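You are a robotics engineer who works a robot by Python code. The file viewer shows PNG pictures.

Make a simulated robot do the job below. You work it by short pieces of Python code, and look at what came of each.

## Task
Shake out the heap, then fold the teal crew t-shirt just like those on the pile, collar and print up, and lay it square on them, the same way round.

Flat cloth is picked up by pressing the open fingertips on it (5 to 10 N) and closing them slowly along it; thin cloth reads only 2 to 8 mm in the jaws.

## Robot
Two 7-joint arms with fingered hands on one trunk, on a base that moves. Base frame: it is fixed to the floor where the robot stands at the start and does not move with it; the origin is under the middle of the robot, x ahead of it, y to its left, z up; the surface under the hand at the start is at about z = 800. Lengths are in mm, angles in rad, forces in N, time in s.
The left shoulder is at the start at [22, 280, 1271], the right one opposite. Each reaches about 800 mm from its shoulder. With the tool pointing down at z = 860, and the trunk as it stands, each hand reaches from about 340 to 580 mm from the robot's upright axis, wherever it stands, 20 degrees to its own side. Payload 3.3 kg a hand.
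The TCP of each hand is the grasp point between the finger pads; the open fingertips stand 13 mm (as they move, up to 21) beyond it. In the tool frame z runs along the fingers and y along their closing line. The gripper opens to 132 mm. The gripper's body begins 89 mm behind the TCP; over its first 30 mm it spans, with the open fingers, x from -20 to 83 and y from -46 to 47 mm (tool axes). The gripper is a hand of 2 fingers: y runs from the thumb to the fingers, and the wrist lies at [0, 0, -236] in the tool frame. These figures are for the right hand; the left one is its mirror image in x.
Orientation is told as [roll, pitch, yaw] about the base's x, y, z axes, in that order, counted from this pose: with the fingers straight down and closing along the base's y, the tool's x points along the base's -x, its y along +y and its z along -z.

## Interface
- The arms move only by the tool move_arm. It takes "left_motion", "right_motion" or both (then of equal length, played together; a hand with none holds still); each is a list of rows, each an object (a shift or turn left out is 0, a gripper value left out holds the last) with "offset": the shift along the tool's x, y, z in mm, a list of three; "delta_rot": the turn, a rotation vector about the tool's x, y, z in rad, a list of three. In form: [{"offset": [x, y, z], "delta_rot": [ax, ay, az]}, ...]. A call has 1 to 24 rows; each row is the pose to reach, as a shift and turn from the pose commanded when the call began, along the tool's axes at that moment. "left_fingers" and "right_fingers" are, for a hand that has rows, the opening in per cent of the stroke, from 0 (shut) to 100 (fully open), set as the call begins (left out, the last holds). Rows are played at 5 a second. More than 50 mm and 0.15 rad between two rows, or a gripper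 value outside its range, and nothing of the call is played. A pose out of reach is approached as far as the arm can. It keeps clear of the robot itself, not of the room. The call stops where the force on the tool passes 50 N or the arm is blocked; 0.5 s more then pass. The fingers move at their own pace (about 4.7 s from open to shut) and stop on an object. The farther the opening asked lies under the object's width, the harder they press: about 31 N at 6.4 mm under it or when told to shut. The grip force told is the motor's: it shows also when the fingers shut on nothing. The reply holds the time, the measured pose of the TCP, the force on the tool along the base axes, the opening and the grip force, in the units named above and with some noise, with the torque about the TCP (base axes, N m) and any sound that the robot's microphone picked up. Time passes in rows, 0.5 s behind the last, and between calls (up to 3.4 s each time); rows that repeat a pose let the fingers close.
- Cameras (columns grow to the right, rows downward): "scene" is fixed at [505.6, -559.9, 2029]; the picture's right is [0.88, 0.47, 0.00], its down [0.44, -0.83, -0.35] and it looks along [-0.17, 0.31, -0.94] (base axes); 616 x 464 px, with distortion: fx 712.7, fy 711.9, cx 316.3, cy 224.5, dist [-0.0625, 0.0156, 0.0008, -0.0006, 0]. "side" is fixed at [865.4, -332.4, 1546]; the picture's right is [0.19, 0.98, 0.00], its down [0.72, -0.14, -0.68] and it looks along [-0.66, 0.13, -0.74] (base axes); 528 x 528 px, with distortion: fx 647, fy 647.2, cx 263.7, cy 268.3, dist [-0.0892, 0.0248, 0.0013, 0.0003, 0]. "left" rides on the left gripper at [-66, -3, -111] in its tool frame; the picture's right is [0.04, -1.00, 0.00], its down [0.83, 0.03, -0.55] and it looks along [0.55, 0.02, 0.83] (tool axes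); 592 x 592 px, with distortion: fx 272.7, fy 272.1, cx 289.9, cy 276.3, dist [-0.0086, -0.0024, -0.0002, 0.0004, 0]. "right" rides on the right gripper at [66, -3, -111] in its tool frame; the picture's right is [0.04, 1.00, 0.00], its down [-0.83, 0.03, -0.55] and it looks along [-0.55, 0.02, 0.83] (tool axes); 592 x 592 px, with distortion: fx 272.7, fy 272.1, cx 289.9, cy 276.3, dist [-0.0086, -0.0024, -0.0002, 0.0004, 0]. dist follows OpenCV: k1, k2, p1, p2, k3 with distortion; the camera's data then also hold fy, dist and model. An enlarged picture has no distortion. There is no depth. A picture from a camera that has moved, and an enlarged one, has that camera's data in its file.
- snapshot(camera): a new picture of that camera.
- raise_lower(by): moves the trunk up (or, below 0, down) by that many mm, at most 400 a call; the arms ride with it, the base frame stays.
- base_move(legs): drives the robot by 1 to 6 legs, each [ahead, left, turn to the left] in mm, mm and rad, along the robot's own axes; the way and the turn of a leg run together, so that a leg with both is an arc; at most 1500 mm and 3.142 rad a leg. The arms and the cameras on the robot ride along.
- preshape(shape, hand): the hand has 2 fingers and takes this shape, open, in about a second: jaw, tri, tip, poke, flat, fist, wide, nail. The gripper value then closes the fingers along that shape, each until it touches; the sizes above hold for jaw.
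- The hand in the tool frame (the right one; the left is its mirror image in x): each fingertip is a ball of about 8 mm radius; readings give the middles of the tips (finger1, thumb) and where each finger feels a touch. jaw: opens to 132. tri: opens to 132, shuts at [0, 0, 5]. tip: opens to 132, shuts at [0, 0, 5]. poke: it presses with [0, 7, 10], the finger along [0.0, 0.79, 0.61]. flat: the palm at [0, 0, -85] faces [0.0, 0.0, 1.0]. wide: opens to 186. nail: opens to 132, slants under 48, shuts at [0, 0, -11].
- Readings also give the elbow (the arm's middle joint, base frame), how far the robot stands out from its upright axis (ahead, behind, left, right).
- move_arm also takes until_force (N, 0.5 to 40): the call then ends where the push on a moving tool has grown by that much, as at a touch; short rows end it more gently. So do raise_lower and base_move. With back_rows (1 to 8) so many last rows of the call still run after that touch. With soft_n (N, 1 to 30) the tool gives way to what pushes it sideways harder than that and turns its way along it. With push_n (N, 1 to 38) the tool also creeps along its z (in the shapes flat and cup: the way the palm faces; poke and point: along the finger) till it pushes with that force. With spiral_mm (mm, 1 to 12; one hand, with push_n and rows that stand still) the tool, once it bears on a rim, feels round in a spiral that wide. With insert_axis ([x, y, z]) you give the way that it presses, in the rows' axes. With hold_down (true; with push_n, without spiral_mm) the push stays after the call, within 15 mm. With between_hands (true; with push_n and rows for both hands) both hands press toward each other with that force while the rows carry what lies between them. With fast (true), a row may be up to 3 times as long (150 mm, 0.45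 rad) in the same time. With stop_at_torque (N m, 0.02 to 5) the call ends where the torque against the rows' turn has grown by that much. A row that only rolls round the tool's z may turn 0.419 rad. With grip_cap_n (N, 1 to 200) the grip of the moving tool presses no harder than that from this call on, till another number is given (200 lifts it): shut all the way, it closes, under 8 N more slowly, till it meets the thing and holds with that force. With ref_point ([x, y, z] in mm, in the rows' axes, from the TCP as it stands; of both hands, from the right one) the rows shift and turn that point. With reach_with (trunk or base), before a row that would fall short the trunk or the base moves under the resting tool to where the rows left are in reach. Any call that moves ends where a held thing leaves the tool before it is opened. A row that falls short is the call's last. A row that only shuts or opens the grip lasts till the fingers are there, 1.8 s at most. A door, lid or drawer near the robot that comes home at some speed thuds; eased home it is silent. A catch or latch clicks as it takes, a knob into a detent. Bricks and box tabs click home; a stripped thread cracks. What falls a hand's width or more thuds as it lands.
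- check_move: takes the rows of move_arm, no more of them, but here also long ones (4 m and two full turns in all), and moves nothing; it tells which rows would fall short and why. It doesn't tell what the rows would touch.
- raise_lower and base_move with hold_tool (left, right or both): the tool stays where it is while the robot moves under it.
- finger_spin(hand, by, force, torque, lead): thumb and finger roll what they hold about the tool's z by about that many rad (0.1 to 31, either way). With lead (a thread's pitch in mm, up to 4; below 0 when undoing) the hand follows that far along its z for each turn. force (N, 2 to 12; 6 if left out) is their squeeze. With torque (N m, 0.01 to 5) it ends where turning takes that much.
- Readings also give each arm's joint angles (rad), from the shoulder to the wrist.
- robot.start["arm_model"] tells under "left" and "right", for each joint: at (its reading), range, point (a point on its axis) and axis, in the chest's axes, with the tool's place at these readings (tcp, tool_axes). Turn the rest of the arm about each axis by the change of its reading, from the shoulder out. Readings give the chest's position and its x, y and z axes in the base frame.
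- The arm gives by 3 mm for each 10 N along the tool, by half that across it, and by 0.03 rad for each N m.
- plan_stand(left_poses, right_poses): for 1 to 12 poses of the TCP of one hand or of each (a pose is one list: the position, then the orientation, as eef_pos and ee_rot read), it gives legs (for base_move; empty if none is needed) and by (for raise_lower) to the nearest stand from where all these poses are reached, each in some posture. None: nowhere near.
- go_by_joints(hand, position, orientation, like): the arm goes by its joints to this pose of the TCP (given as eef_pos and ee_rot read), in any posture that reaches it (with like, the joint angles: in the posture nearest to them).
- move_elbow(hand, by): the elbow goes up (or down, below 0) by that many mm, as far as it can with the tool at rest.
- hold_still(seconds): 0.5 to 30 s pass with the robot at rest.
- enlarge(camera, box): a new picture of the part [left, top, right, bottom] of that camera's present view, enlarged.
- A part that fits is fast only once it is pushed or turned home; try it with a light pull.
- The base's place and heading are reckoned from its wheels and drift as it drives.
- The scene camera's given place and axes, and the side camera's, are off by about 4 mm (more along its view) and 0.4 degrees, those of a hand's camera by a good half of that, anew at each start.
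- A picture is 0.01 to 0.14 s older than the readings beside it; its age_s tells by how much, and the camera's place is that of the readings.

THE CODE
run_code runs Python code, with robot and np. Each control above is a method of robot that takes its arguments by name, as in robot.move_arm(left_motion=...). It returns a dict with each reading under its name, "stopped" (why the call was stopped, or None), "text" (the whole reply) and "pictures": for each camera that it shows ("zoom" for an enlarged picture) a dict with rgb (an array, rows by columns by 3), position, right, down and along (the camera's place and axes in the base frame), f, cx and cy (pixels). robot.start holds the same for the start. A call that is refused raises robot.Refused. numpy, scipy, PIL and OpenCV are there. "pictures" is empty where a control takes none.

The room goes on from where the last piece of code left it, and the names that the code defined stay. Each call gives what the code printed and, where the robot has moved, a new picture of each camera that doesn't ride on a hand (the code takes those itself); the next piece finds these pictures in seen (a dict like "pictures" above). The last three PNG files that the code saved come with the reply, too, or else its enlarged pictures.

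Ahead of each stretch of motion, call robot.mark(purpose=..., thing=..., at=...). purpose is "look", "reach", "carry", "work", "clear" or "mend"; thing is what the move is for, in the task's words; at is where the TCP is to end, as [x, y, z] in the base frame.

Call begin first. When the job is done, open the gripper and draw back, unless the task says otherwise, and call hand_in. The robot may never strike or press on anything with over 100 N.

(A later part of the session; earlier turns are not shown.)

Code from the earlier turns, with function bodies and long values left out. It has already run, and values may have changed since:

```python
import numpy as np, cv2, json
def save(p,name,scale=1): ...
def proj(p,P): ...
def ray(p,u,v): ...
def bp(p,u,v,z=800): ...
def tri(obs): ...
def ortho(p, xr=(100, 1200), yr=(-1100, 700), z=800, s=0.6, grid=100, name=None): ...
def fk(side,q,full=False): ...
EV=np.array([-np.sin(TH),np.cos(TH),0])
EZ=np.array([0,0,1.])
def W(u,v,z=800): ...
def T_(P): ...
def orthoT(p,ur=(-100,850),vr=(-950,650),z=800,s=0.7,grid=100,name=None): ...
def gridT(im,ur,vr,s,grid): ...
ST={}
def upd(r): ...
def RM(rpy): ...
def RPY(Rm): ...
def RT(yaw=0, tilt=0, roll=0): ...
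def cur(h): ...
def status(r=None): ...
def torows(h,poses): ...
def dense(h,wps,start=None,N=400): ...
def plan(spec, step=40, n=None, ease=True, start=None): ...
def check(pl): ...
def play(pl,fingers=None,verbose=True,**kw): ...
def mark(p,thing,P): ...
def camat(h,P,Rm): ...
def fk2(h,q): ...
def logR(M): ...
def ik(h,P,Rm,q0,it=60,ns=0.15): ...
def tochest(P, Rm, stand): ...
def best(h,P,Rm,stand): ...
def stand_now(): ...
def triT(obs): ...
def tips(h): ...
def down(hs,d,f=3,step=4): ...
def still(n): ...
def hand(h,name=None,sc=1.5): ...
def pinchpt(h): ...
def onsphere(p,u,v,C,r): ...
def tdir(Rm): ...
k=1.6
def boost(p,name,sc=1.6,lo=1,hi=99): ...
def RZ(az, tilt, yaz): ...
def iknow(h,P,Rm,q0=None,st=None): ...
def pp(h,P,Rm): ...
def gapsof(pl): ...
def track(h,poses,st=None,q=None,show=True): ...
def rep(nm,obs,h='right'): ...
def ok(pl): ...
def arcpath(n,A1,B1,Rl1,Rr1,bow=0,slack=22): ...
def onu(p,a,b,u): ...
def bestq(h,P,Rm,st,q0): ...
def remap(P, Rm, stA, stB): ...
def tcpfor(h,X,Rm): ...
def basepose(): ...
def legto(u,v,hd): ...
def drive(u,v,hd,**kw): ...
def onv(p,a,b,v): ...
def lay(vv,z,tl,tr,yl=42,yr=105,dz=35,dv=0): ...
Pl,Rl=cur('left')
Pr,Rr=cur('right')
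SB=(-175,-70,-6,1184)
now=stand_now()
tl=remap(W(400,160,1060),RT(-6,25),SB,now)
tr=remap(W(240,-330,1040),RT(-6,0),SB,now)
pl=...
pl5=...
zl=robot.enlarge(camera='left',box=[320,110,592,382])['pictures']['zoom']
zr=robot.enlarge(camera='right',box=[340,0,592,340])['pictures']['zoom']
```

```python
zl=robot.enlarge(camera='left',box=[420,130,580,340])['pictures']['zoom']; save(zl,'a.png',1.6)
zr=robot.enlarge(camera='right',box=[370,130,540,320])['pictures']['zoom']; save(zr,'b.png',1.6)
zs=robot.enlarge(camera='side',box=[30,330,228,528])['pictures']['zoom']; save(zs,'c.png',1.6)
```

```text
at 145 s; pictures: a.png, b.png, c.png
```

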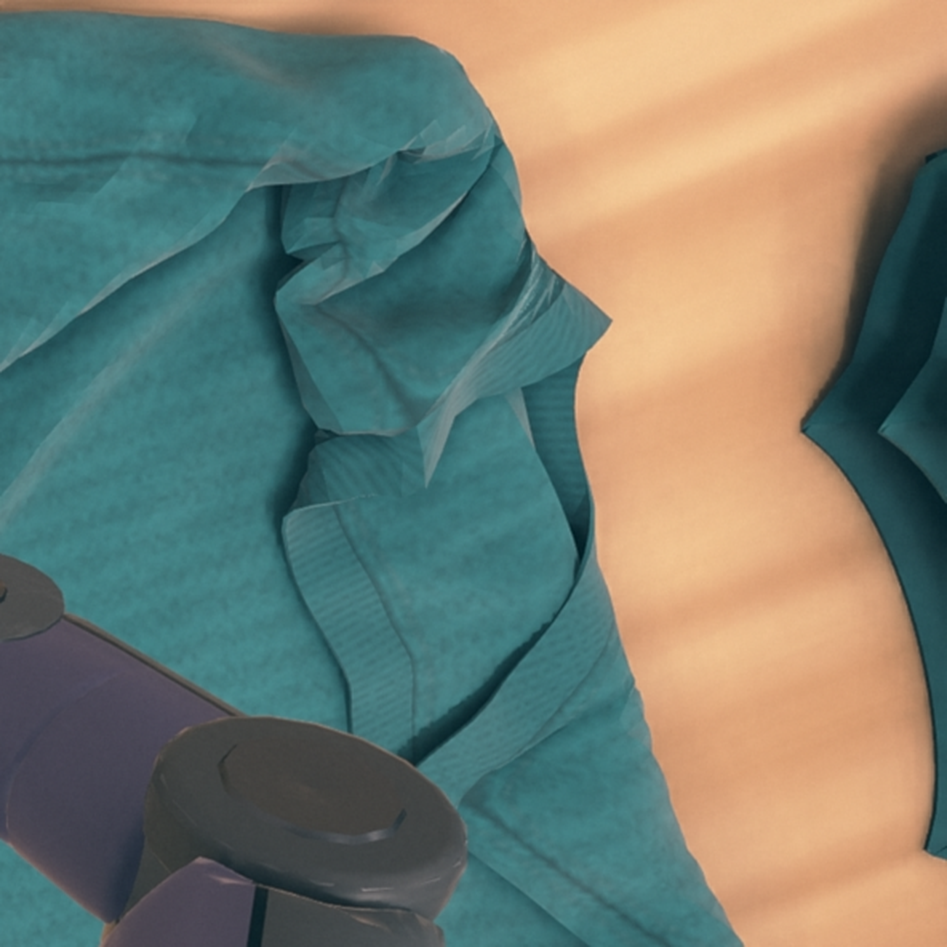

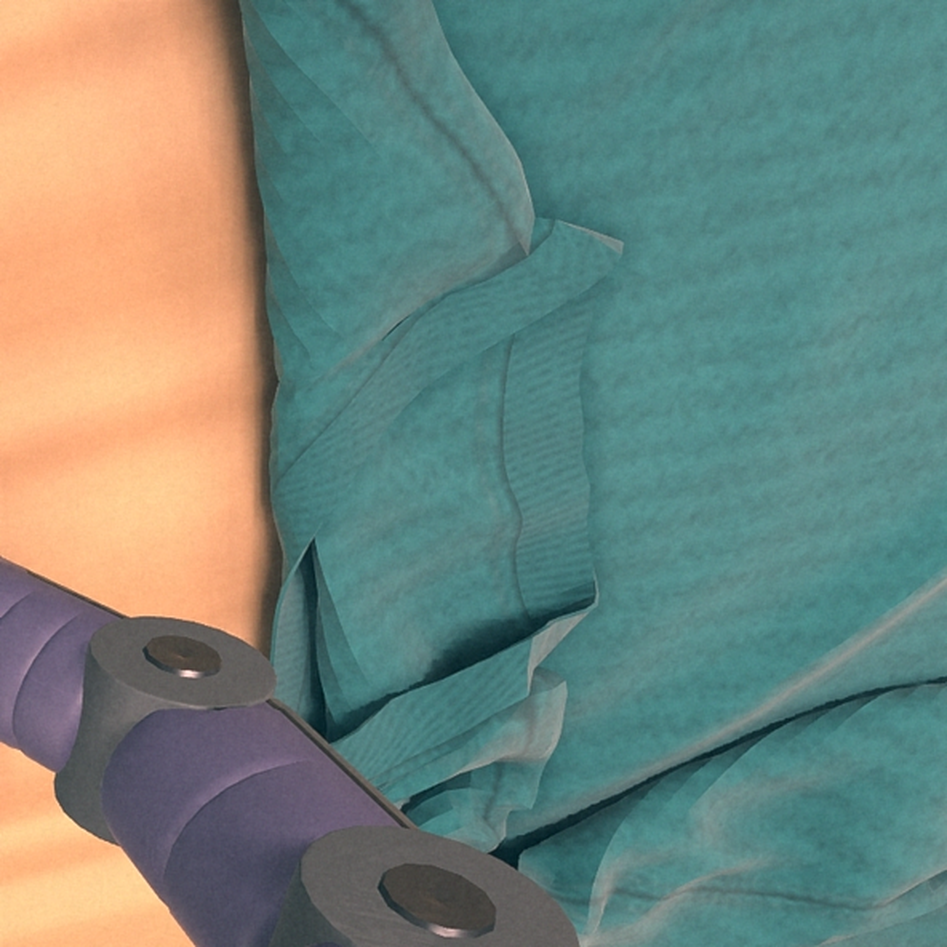

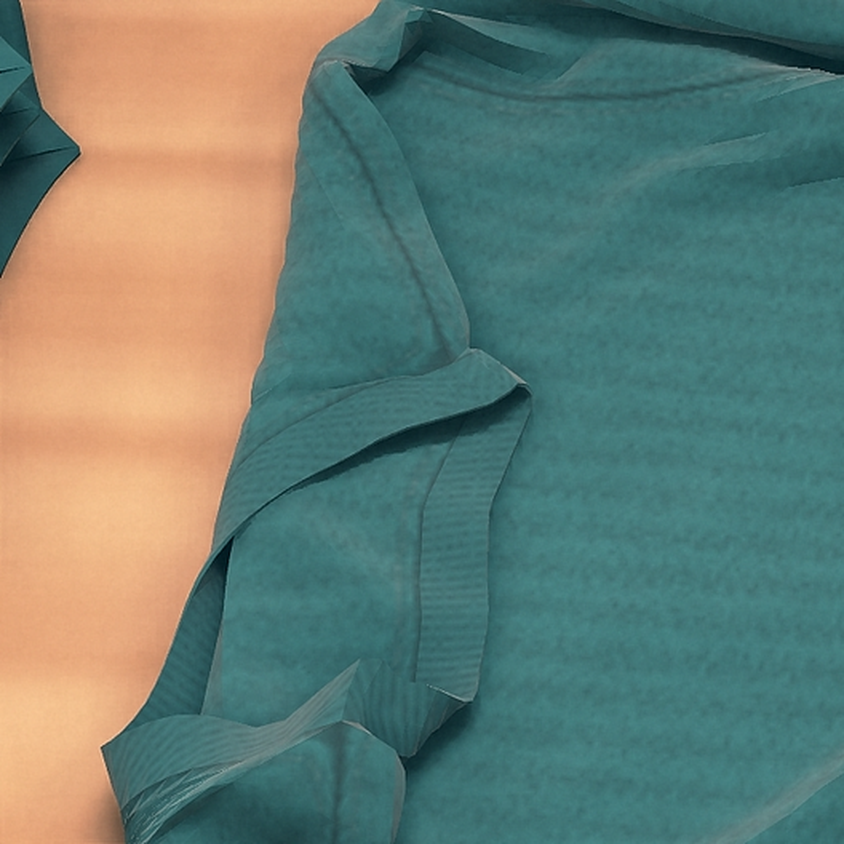

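```python
def t3(nm,*obs):
    X,res=tri([(p,a/1.6,b/1.6) for p,a,b in obs]); print(nm,T_(X).round(0),np.round(res,1)); return X
print('pile tips',T_(bp(zl,803/k,430/k,803)).round(0),T_(bp(zl,925/k,850/k,803)).round(0),T_(bp(zs,80/k,151/k,803)).round(0))
t3('back collar corner',(zl,285,518),(zr,596,600)); t3(' +side',(zl,285,518),(zr,596,600),(zs,473,701))
t3('far neck',(zl,428,485),(zr,532,640)); t3(' +side',(zl,428,485),(zr,532,640),(zs,358,660))
t3('far seam/collar',(zl,415,430),(zr,530,695)); t3(' +side',(zl,415,430),(zs,343,721))
t3('front corner',(zl,611,320),(zs,103,747))
t3('cross',(zl,582,550),(zr,315,540)); t3(' +side',(zl,582,550),(zr,315,540),(zs,232,540))
t3('near neck',(zr,622,245),(zs,530,387)); t3('near seam/collar',(zr,528,254),(zs,455,358),(zl,460,803))
t3('bunch corner',(zl,277,298),(zr,565,683))
```

```text
pile tips [ 248. -451.  803.] [ 104. -451.  803.] [  96. -458.  803.]
back collar corner [ 288. -299.  809.] [2.5 2.5]
 +side [ 286. -300.  811.] [3.3 3.4 3.3]
far neck [ 284. -328.  827.] [0.2 0.2]
 +side [ 282. -329.  829.] [2.9 0.2 2.9]
far seam/collar [ 301. -329.  829.] [0.3 0.3]
 +side [ 299. -330.  829.] [2.6 2.6]
front corner [ 304. -396.  820.] [3. 3.]
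cross [ 243. -376.  810.] [0.9 0.9]
 +side [ 240. -376.  813.] [3.2 1.7 3.6]
near neck [ 185. -298.  810.] [1.5 1.5]
near seam/collar [ 179. -320.  811.] [2.2 3.3 2.9]
bunch corner [ 339. -310.  800.] [14.2 14.2]
at 145 s; pictures: none, as the robot has not moved
```

```python
mark('reach','collar of the teal t-shirt, to turn it flat',W(305,-332,818))
drive(-178,-90,-6); status()
pr6=hand('right'); pl6=hand('left')
orthoT(pr6,(-30,620),(-560,100),z=806,s=1.4,grid=50,name='a.png')
zl=robot.enlarge(camera='left',box=[130,60,450,380])['pictures']['zoom']
orthoT(zl,(300,620),(-80,320),z=806,s=2.4,grid=50,name='b.png'); save(pl6,'l.png',1.5)
```

```text
base [-178.   -91.7   -6.3] None
left uvz [ 408.2  132.2 1058.7] rpyT [  0.3 -25.   -6.6] F [-0.4, 0.4, -0.1] gap 52.8 gf 0.1 q [2.196, 0.501, -2.018, 1.395, -1.23, 0.197, -2.248]
right uvz [ 245.3 -356.  1039.9] rpyT [ 0.2 -0.1 -6.3] F [0.3, -0.1, 0.1] gap 53.4 gf 0.0 q [2.285, 0.248, -2.183, 1.396, -1.285, 0.717, 1.045]
t 147.3 stopped None base [124.1, -119.2, -0.314] chest [133.9, -121.6, 1184.2]
at 147 s; pictures: scene, side, a.png, b.png, l.png
```

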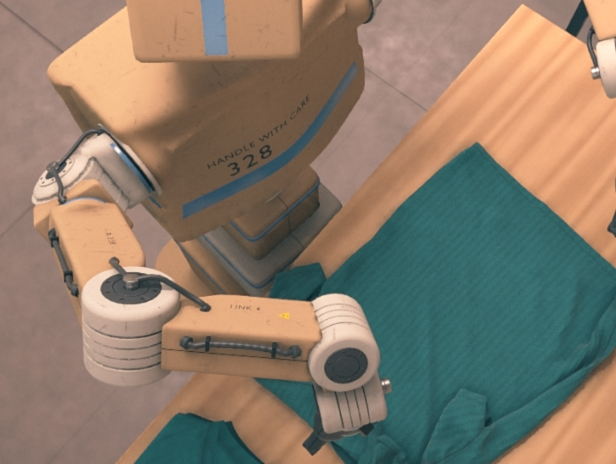

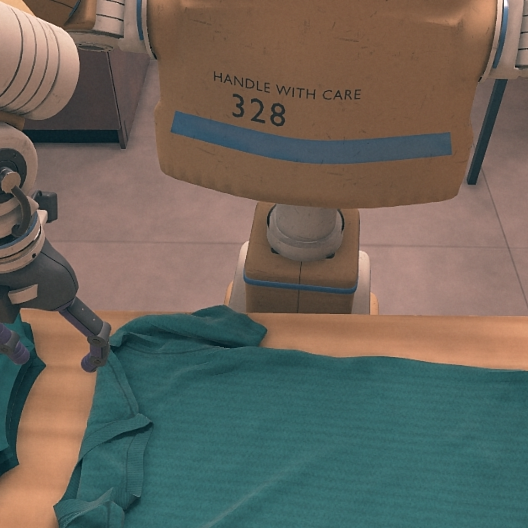

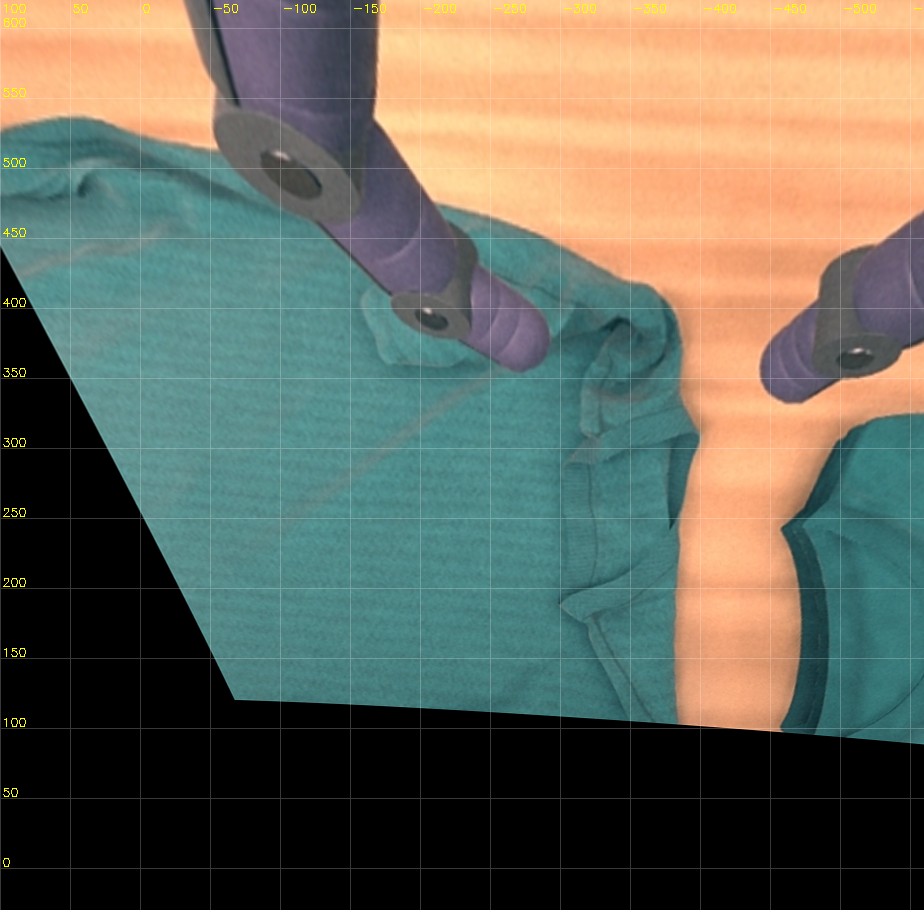

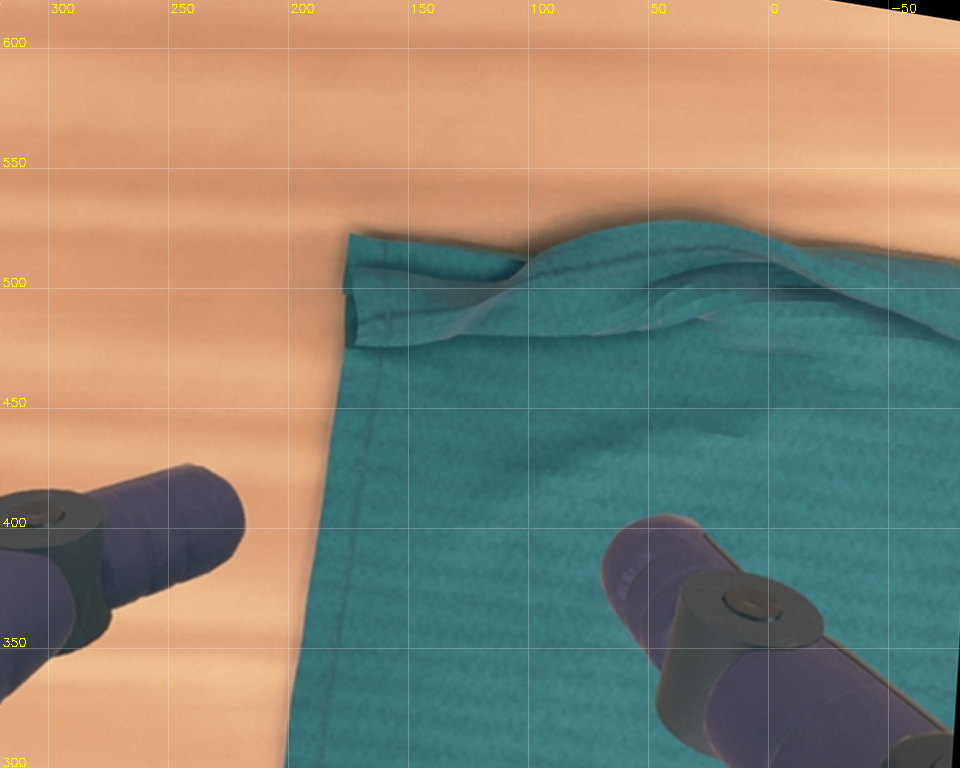

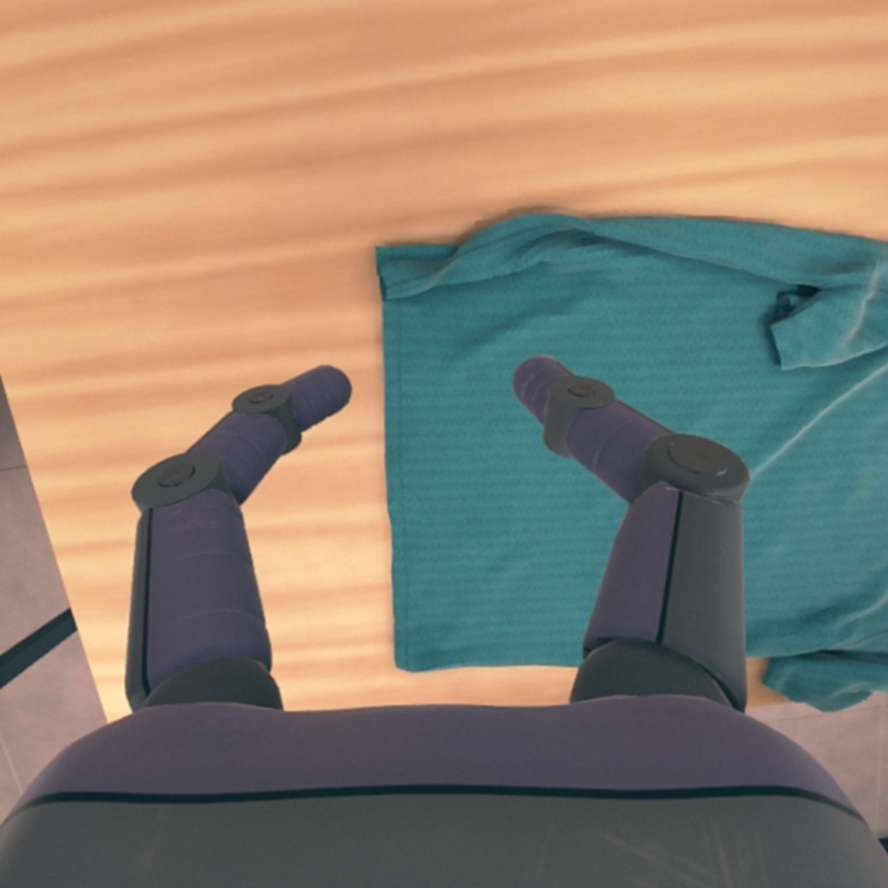

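```python
Rr=RT(-4,10)
pl=plan({'right':[(W(292,-334,880),Rr),(W(302,-333,818.5),Rr)]},step=28)
if ok(pl):
    r=play(pl,fingers={'right':32})
    za=robot.enlarge(camera='right',box=[170,130,430,390])['pictures']['zoom']; save(za,'a.png',1.4)
    r=upd(robot.move_arm(right_motion=still(8),right_fingers=0)); status(); print(ST['right_fingertips'],ST.get('right_touch'))
    zb=robot.enlarge(camera='right',box=[170,130,430,390])['pictures']['zoom']; save(zb,'b.png',1.4)
```

```text
10 rows; every row is in reach
right fingertips at the last pose, as now bent (base frame): [[556.0, -419.0, 814.0], [537.0, -486.0, 815.0]]
left uvz [ 408.3  132.5 1058.6] rpyT [  0.3 -24.9  -6.6] F [-0.6, 0.1, 0.2] gap 52.8 gf 0.1 q [2.197, 0.501, -2.018, 1.396, -1.23, 0.197, -2.246]
right uvz [ 301.6 -332.8  818.5] rpyT [-0.1 -9.7 -4. ] F [0.1, 0.2, 0.4] gap 42.2 gf 0.0 q [1.751, 0.194, -2.199, 1.293, -0.946, 0.143, 1.112]
t 149.7 stopped None base [124.1, -119.3, -0.314] chest [134.4, -121.5, 1184.3]
left uvz [ 408.4  132.5 1058.5] rpyT [  0.3 -24.9  -6.6] F [-0.4, 0.1, 0.3] gap 52.8 gf 0.1 q [2.196, 0.501, -2.018, 1.395, -1.23, 0.197, -2.248]
right uvz [ 301.9 -332.8  818.3] rpyT [-0.1 -9.7 -4. ] F [-0.2, -0.5, 1.3] gap 0.0 gf 31.2 q [1.749, 0.194, -2.199, 1.292, -0.944, 0.143, 1.112]
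t 153.4 stopped None base [124.1, -119.3, -0.314] chest [134.3, -121.5, 1184.3]
[[-0.1, 8.5, 7.4], [0.0, -7.5, 5.8]] [[1.6, 21.1, 11.6], None]
at 153 s; pictures: scene, side, a.png, b.png
```

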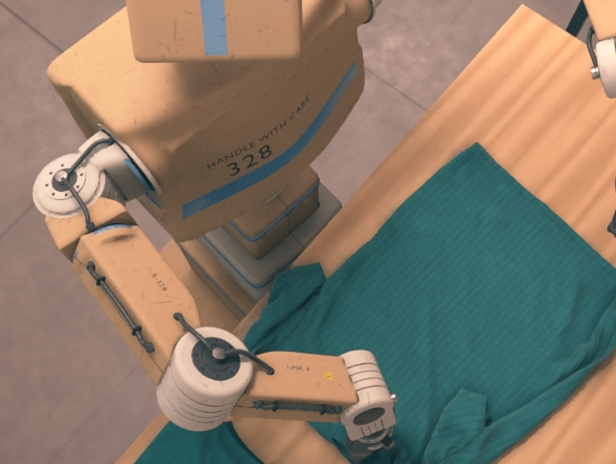

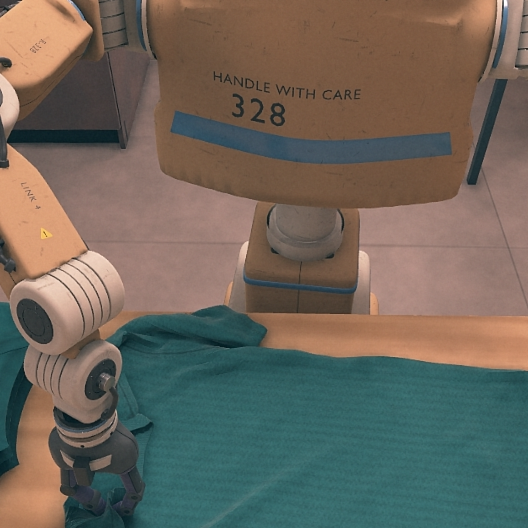

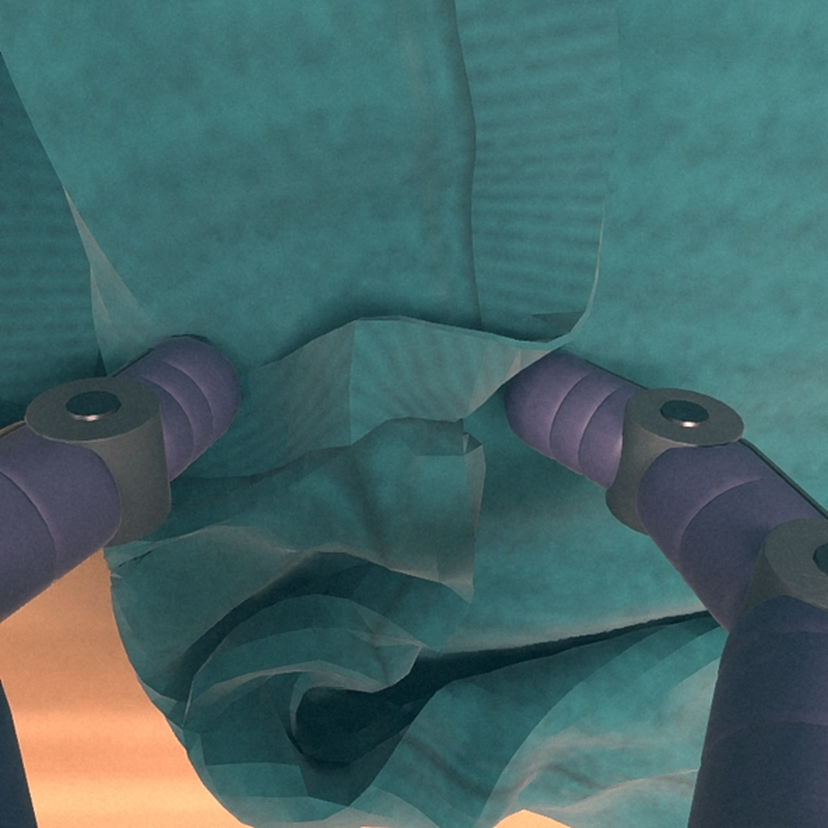

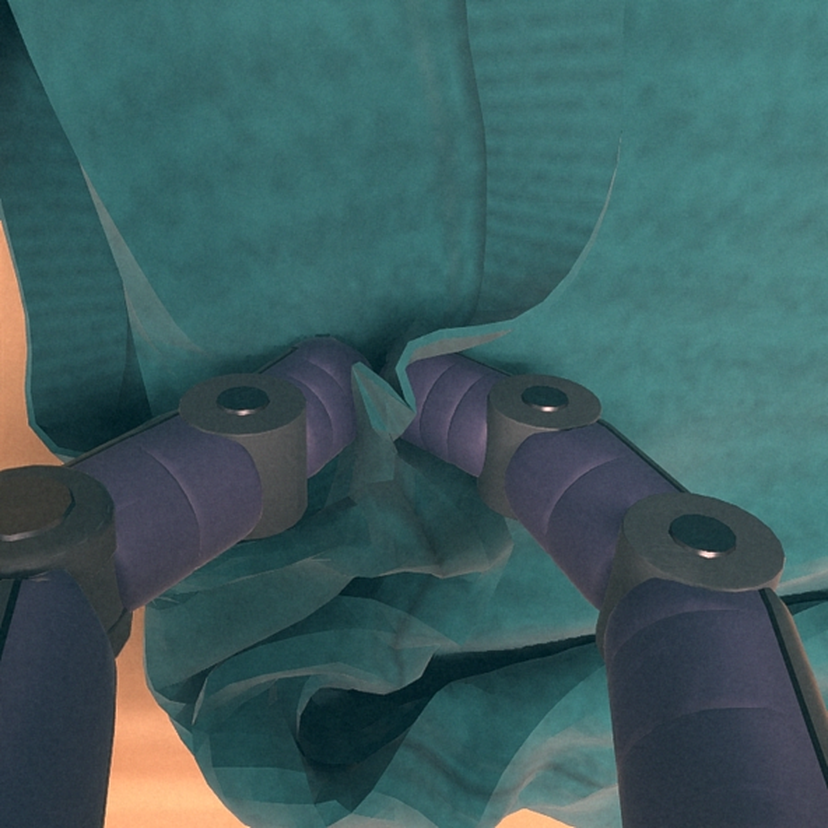

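```python
def upd(r):
    ST.pop('left_touch',None); ST.pop('right_touch',None)
    for k_,v in r.items():
        if k_ not in('pictures','text'): ST[k_]=v
    return r
pl=plan({'right':[(W(308,-350,858),Rr),(W(324,-398,868),Rr),(W(344,-446,832),Rr)]},step=16)
if ok(pl):
    mark('work','turn the collar of the teal t-shirt flat',W(344,-446,832))
    r=play(pl)
    pr6=hand('right','r.png'); orthoT(hand('side'),(-30,400),(-520,-100),z=806,s=1.8,grid=50,name='a.png')
```

```text
11 rows; every row is in reach
right fingertips at the last pose, as now bent (base frame): [[568.0, -564.0, 826.0], [563.0, -580.0, 827.0]]
left uvz [ 408.4  132.1 1058.6] rpyT [  0.3 -24.9  -6.6] F [-0.2, 0.1, 0.3] gap 52.8 gf 0.0 q [2.196, 0.503, -2.018, 1.396, -1.23, 0.195, -2.246]
right uvz [ 344.5 -446.2  832.6] rpyT [ -0.1 -10.3  -3.9] F [0.2, 0.4, 0.2] gap 0.0 gf 31.2 q [1.707, 0.316, -2.203, 0.949, -0.969, 0.305, 0.709]
t 156.6 stopped None base [124.1, -119.3, -0.314] chest [134.4, -121.9, 1184.9]
at 157 s; pictures: scene, side, r.png, a.png
```

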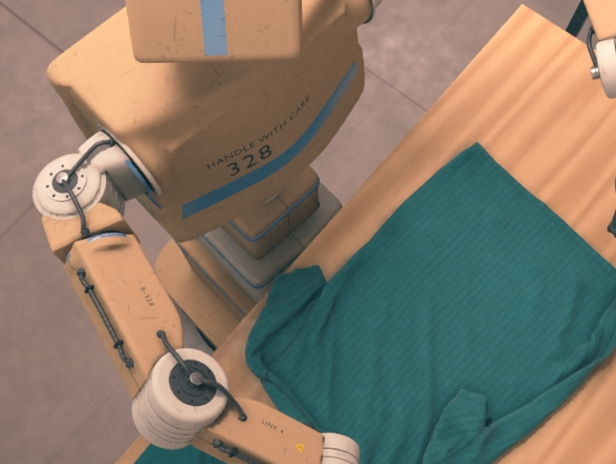

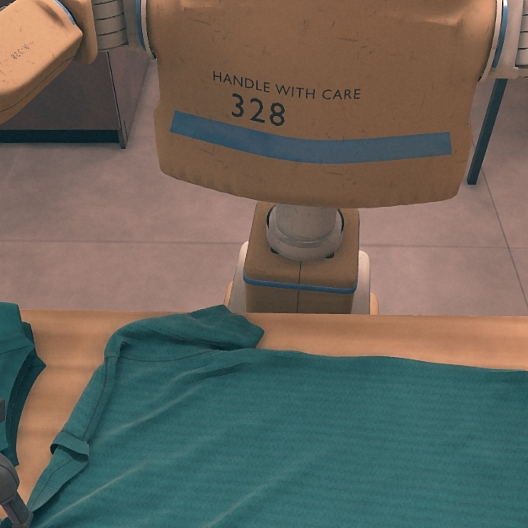

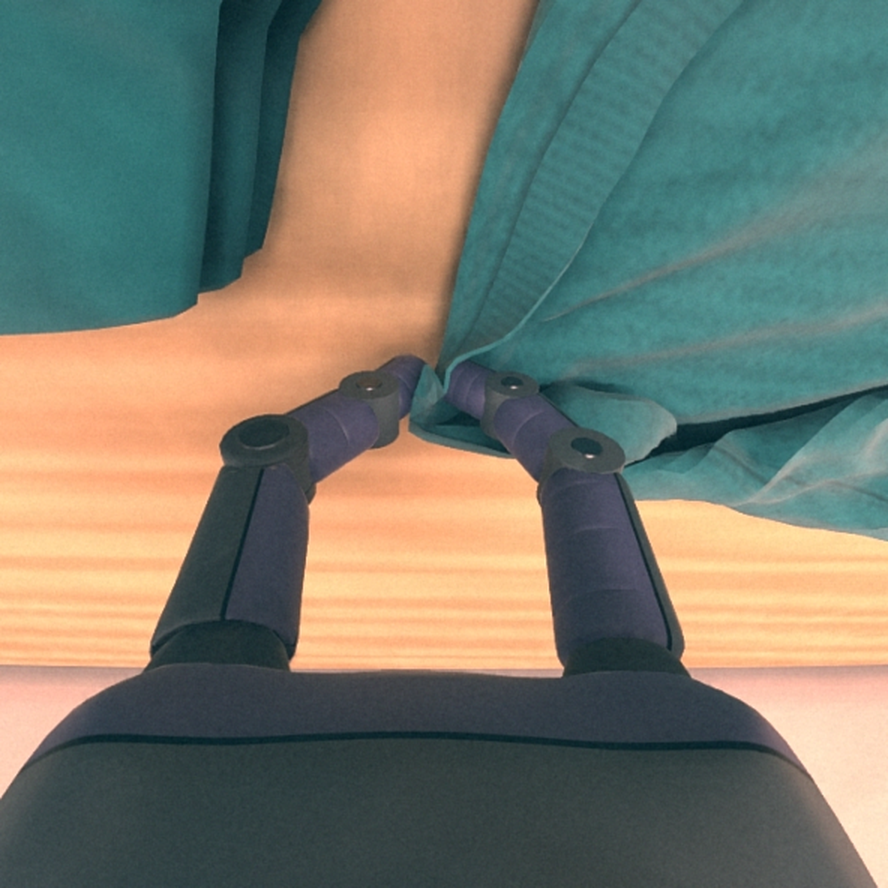

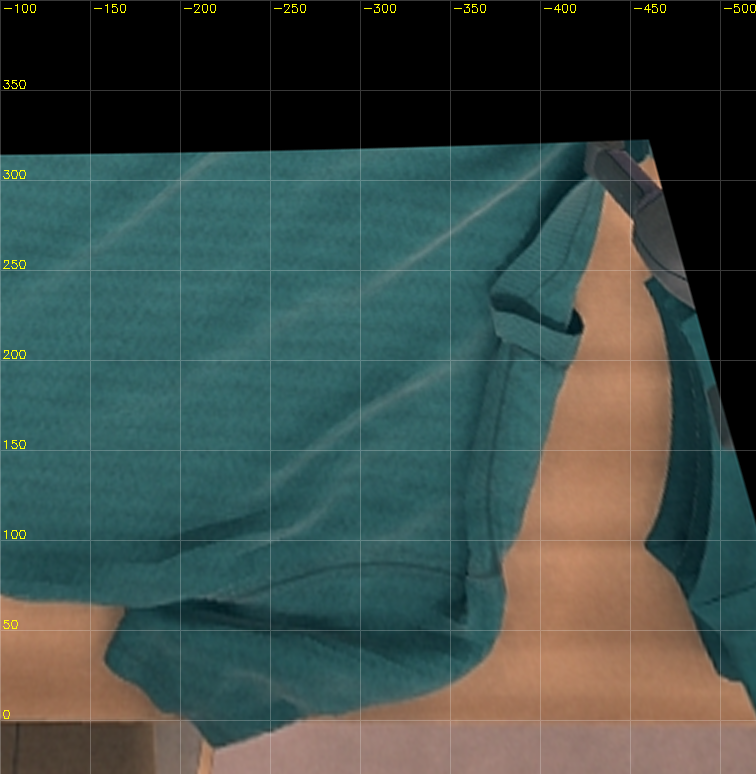

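```python
R2=RZ(60,27,86)
pl=plan({'right':[(W(347,-458,830),RZ(40,18,86)),(W(349,-468,819),R2)]},step=10)
if ok(pl):
    r=play(pl); pr6=hand('right','r.png')
    P,Rm=cur('right')
    pl=plan({'right':[(P+EZ*22-EV*10,Rm),(W(300,-440,915),RT(-4,5))]},step=25)
    pl={'right':[(P+EZ*1.5*i,Rm) for i in range(1,4)]+pl['right']}
    if ok(pl):
        mark('reach','near neck point of the teal t-shirt',W(222,-380,818))
        r=play(pl,fingers={'right':28})
        pr7=hand('right','b.png'); orthoT(hand('side'),(-30,400),(-520,-100),z=806,s=1.8,grid=50,name='a.png')
```

```text
16 rows; every row is in reach
right fingertips at the last pose, as now bent (base frame): [[569.0, -585.0, 816.0], [564.0, -599.0, 810.0]]
left uvz [ 408.4  131.7 1058.7] rpyT [  0.3 -24.9  -6.6] F [-0.3, 0.4, -0.1] gap 52.8 gf 0.0 q [2.196, 0.503, -2.018, 1.396, -1.23, 0.195, -2.246]
right uvz [ 349.3 -468.2  819.1] rpyT [ 25.4 -10.4  -8.9] F [0.0, 0.8, 0.1] gap 0.0 gf 31.1 q [1.545, 0.476, -2.14, 0.661, -0.716, 0.754, 0.532]
t 160.8 stopped None base [124.1, -119.3, -0.314] chest [134.2, -122.4, 1184.9]
11 rows; every row is in reach
right fingertips at the last pose, as now bent (base frame): [[525.0, -548.0, 908.0], [520.0, -563.0, 909.0]]
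left uvz [ 408.3  131.9 1058.6] rpyT [  0.3 -24.9  -6.6] F [-0.1, 0.4, 0.2] gap 52.8 gf 0.2 q [2.196, 0.501, -2.018, 1.396, -1.23, 0.195, -2.246]
right uvz [ 299.6 -439.2  915.3] rpyT [-0.3 -5.  -4.2] F [0.2, -0.2, 0.0] gap 38.4 gf 0.0 q [1.923, 0.398, -2.138, 1.197, -1.199, 0.368, 0.768]
t 164.1 stopped None base [124.1, -119.3, -0.314] chest [134.2, -122.0, 1184.9]
at 164 s; pictures: scene, side, r.png, b.png, a.png
```

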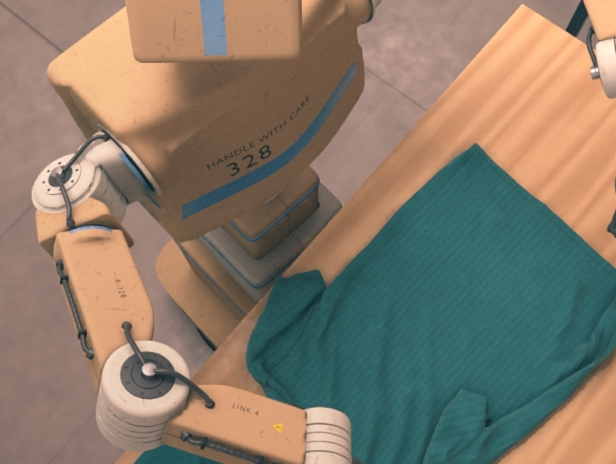

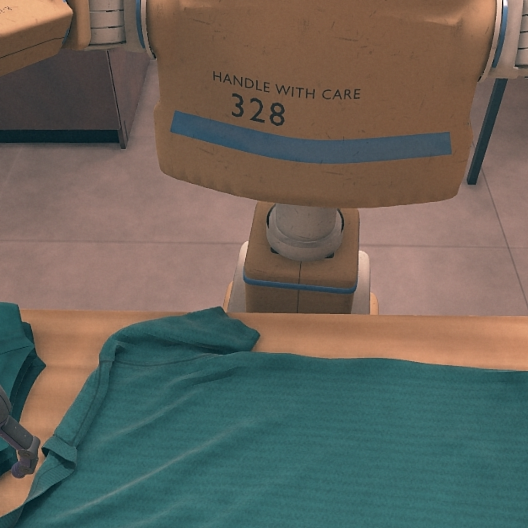

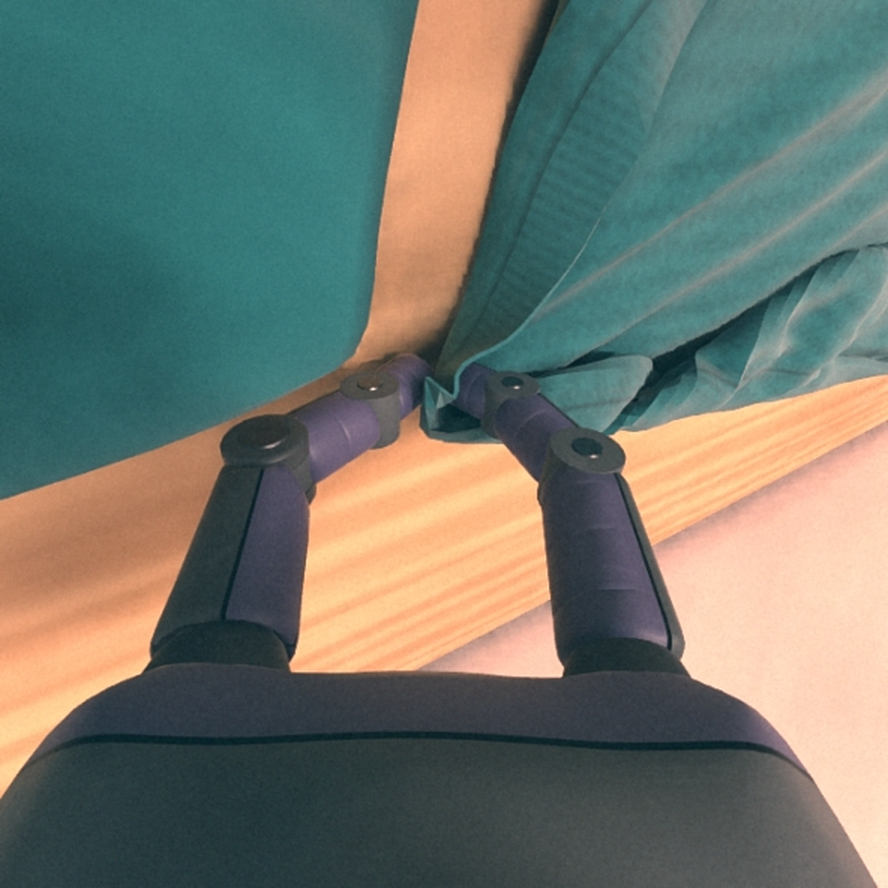

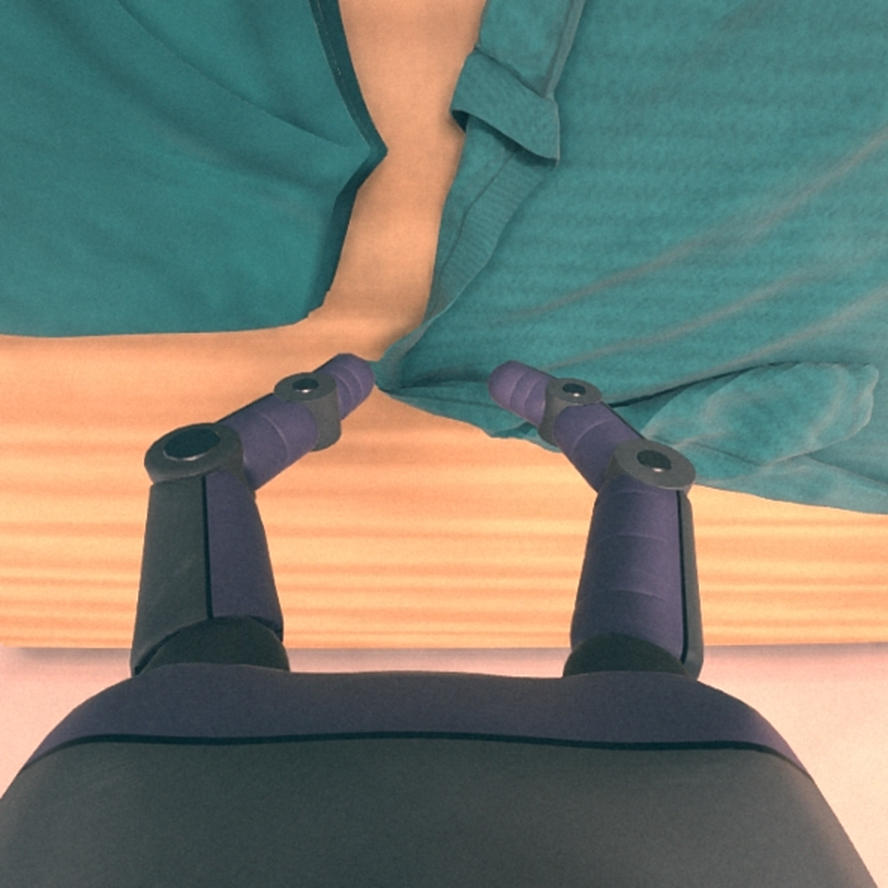

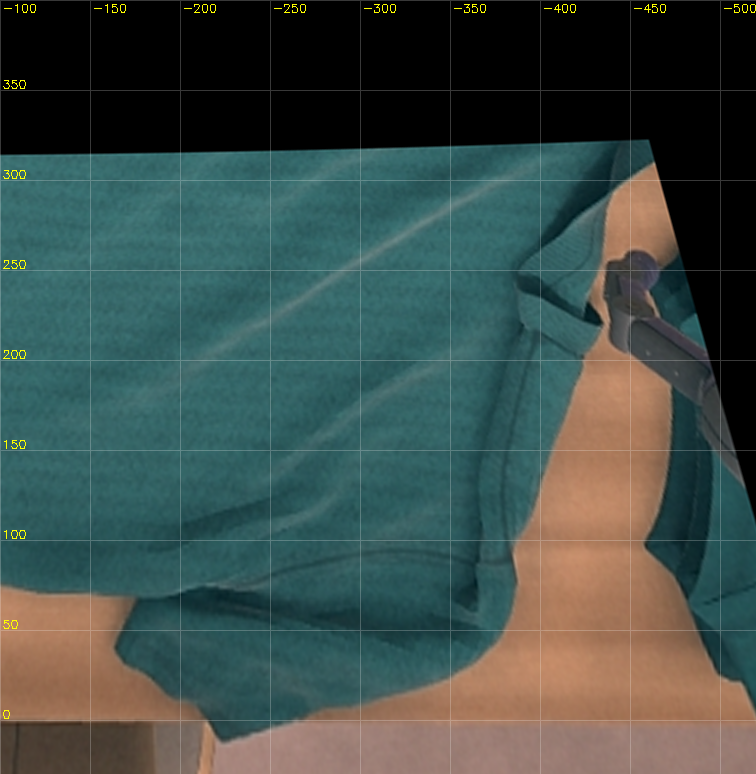

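```python
zr=robot.enlarge(camera='right',box=[260,0,420,160])['pictures']['zoom']; save(zr,'b.png',1.6)
zs=robot.enlarge(camera='side',box=[0,400,128,528])['pictures']['zoom']; save(zs,'c.png',1.6)
orthoT(zr,(170,300),(-480,-350),z=812,s=6,grid=10,name='a.png');
```

```text
at 164 s; pictures: b.png, c.png, a.png
```

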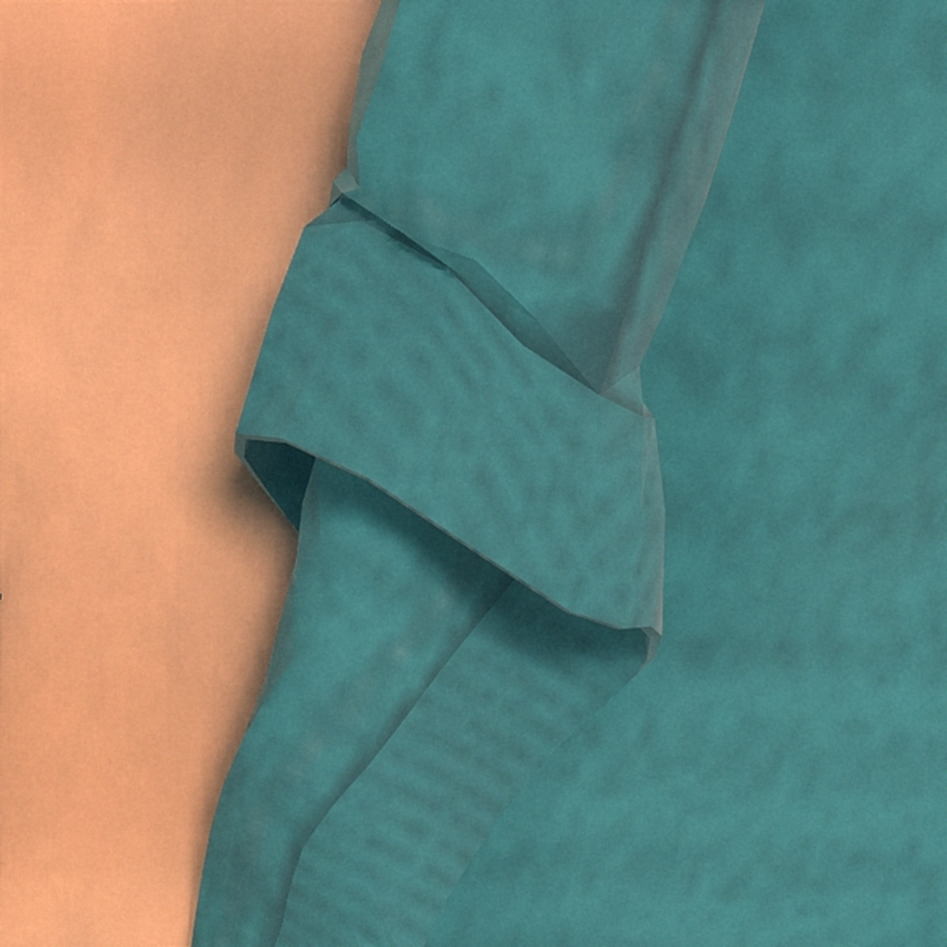

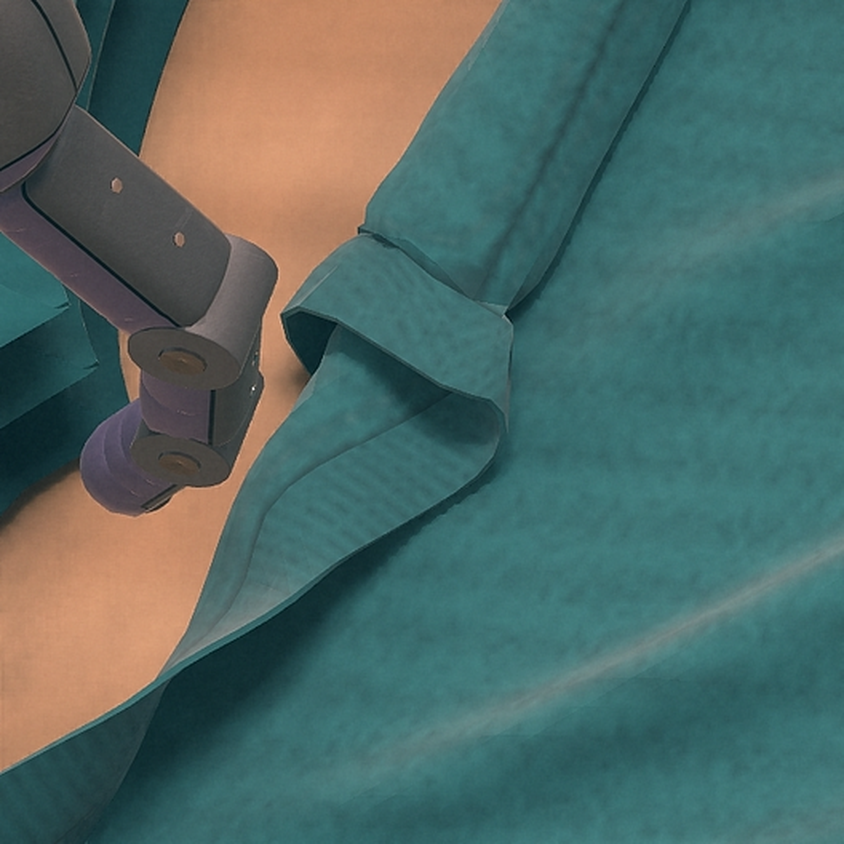

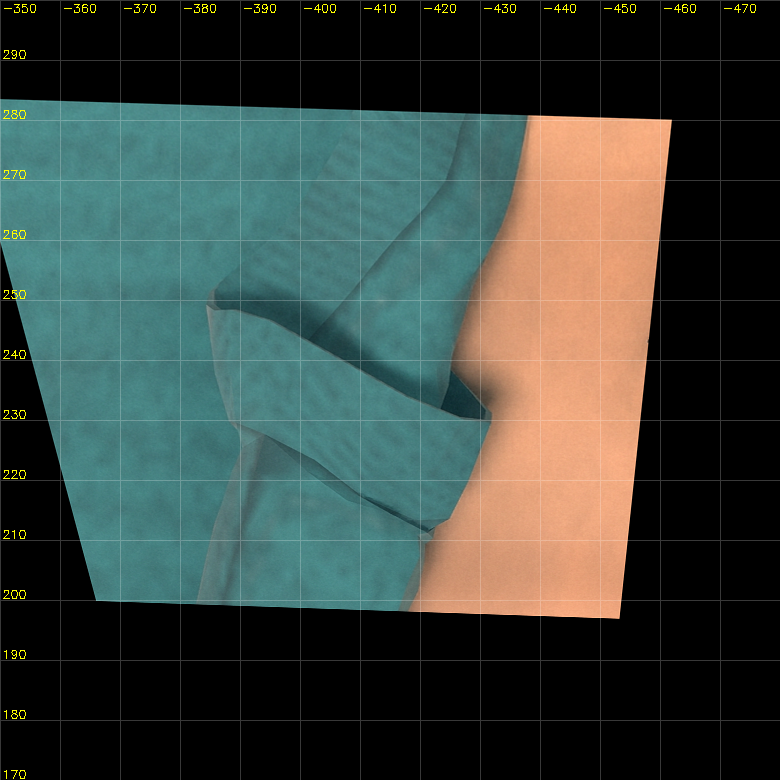

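```python
t3('neck loop',(zr,655,630),(zs,500,408)); t3('seam end',(zr,600,388),(zs,480,300))
Rr=RT(65,0)
pl=plan({'right':[(W(240,-400,862),RT(58,0)),(W(234,-396,818.5),Rr)]},step=25); track('right',pl['right'])
if ok(pl):
    r=play(pl,fingers={'right':27})
    za=robot.enlarge(camera='right',box=[170,130,430,390])['pictures']['zoom']; save(za,'a.png',1.4)
    r=upd(robot.move_arm(right_motion=still(7),right_fingers=0)); status(); print(ST['right_fingertips'],ST.get('right_touch'))
    zb=robot.enlarge(camera='right',box=[170,130,430,390])['pictures']['zoom']; save(zb,'b.png',1.4)
```

```text
neck loop [ 247. -385.  818.] [2. 2.]
seam end [ 225. -394.  818.] [2.4 2.4]
right maxerr 0.0 minmargin 0.31 qend [ 1.7   0.43 -2.12  1.43 -1.09  0.19 -0.23]
18 rows; every row is in reach
right fingertips at the last pose, as now bent (base frame): [[445.0, -485.0, 813.0], [488.0, -517.0, 813.0]]
left uvz [ 408.  132. 1058.] rpyT [  0.3 -24.9  -6.6] F [-0.1, 0.4, -0.2] gap 52.8 gf 0.0 q [2.194, 0.503, -2.019, 1.396, -1.229, 0.195, -2.246]
right uvz [ 233.8 -396.1  817.3] rpyT [ 0.2 -0.4 65.3] F [0.1, 0.2, 2.2] gap 35.2 gf 0.0 q [1.773, 0.419, -2.182, 1.468, -1.038, 0.211, -0.195]
t 168.1 stopped None base [124.1, -119.3, -0.314] chest [133.8, -121.9, 1184.2]
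left uvz [ 408.4  132.2 1058.6] rpyT [  0.3 -24.9  -6.6] F [-0.2, -0.1, 0.3] gap 52.8 gf 0.1 q [2.196, 0.501, -2.019, 1.395, -1.23, 0.197, -2.248]
right uvz [ 233.5 -395.8  818.7] rpyT [ 0.2 -0.4 65.3] F [0.1, -0.1, 1.8] gap 0.0 gf 31.4 q [1.777, 0.421, -2.18, 1.471, -1.042, 0.213, -0.192]
t 171.4 stopped None base [124.1, -119.3, -0.314] chest [134.0, -121.7, 1184.4]
[[0.2, 10.2, 7.1], [0.0, -5.7, 5.7]] None
at 171 s; pictures: scene, side, a.png, b.png
```

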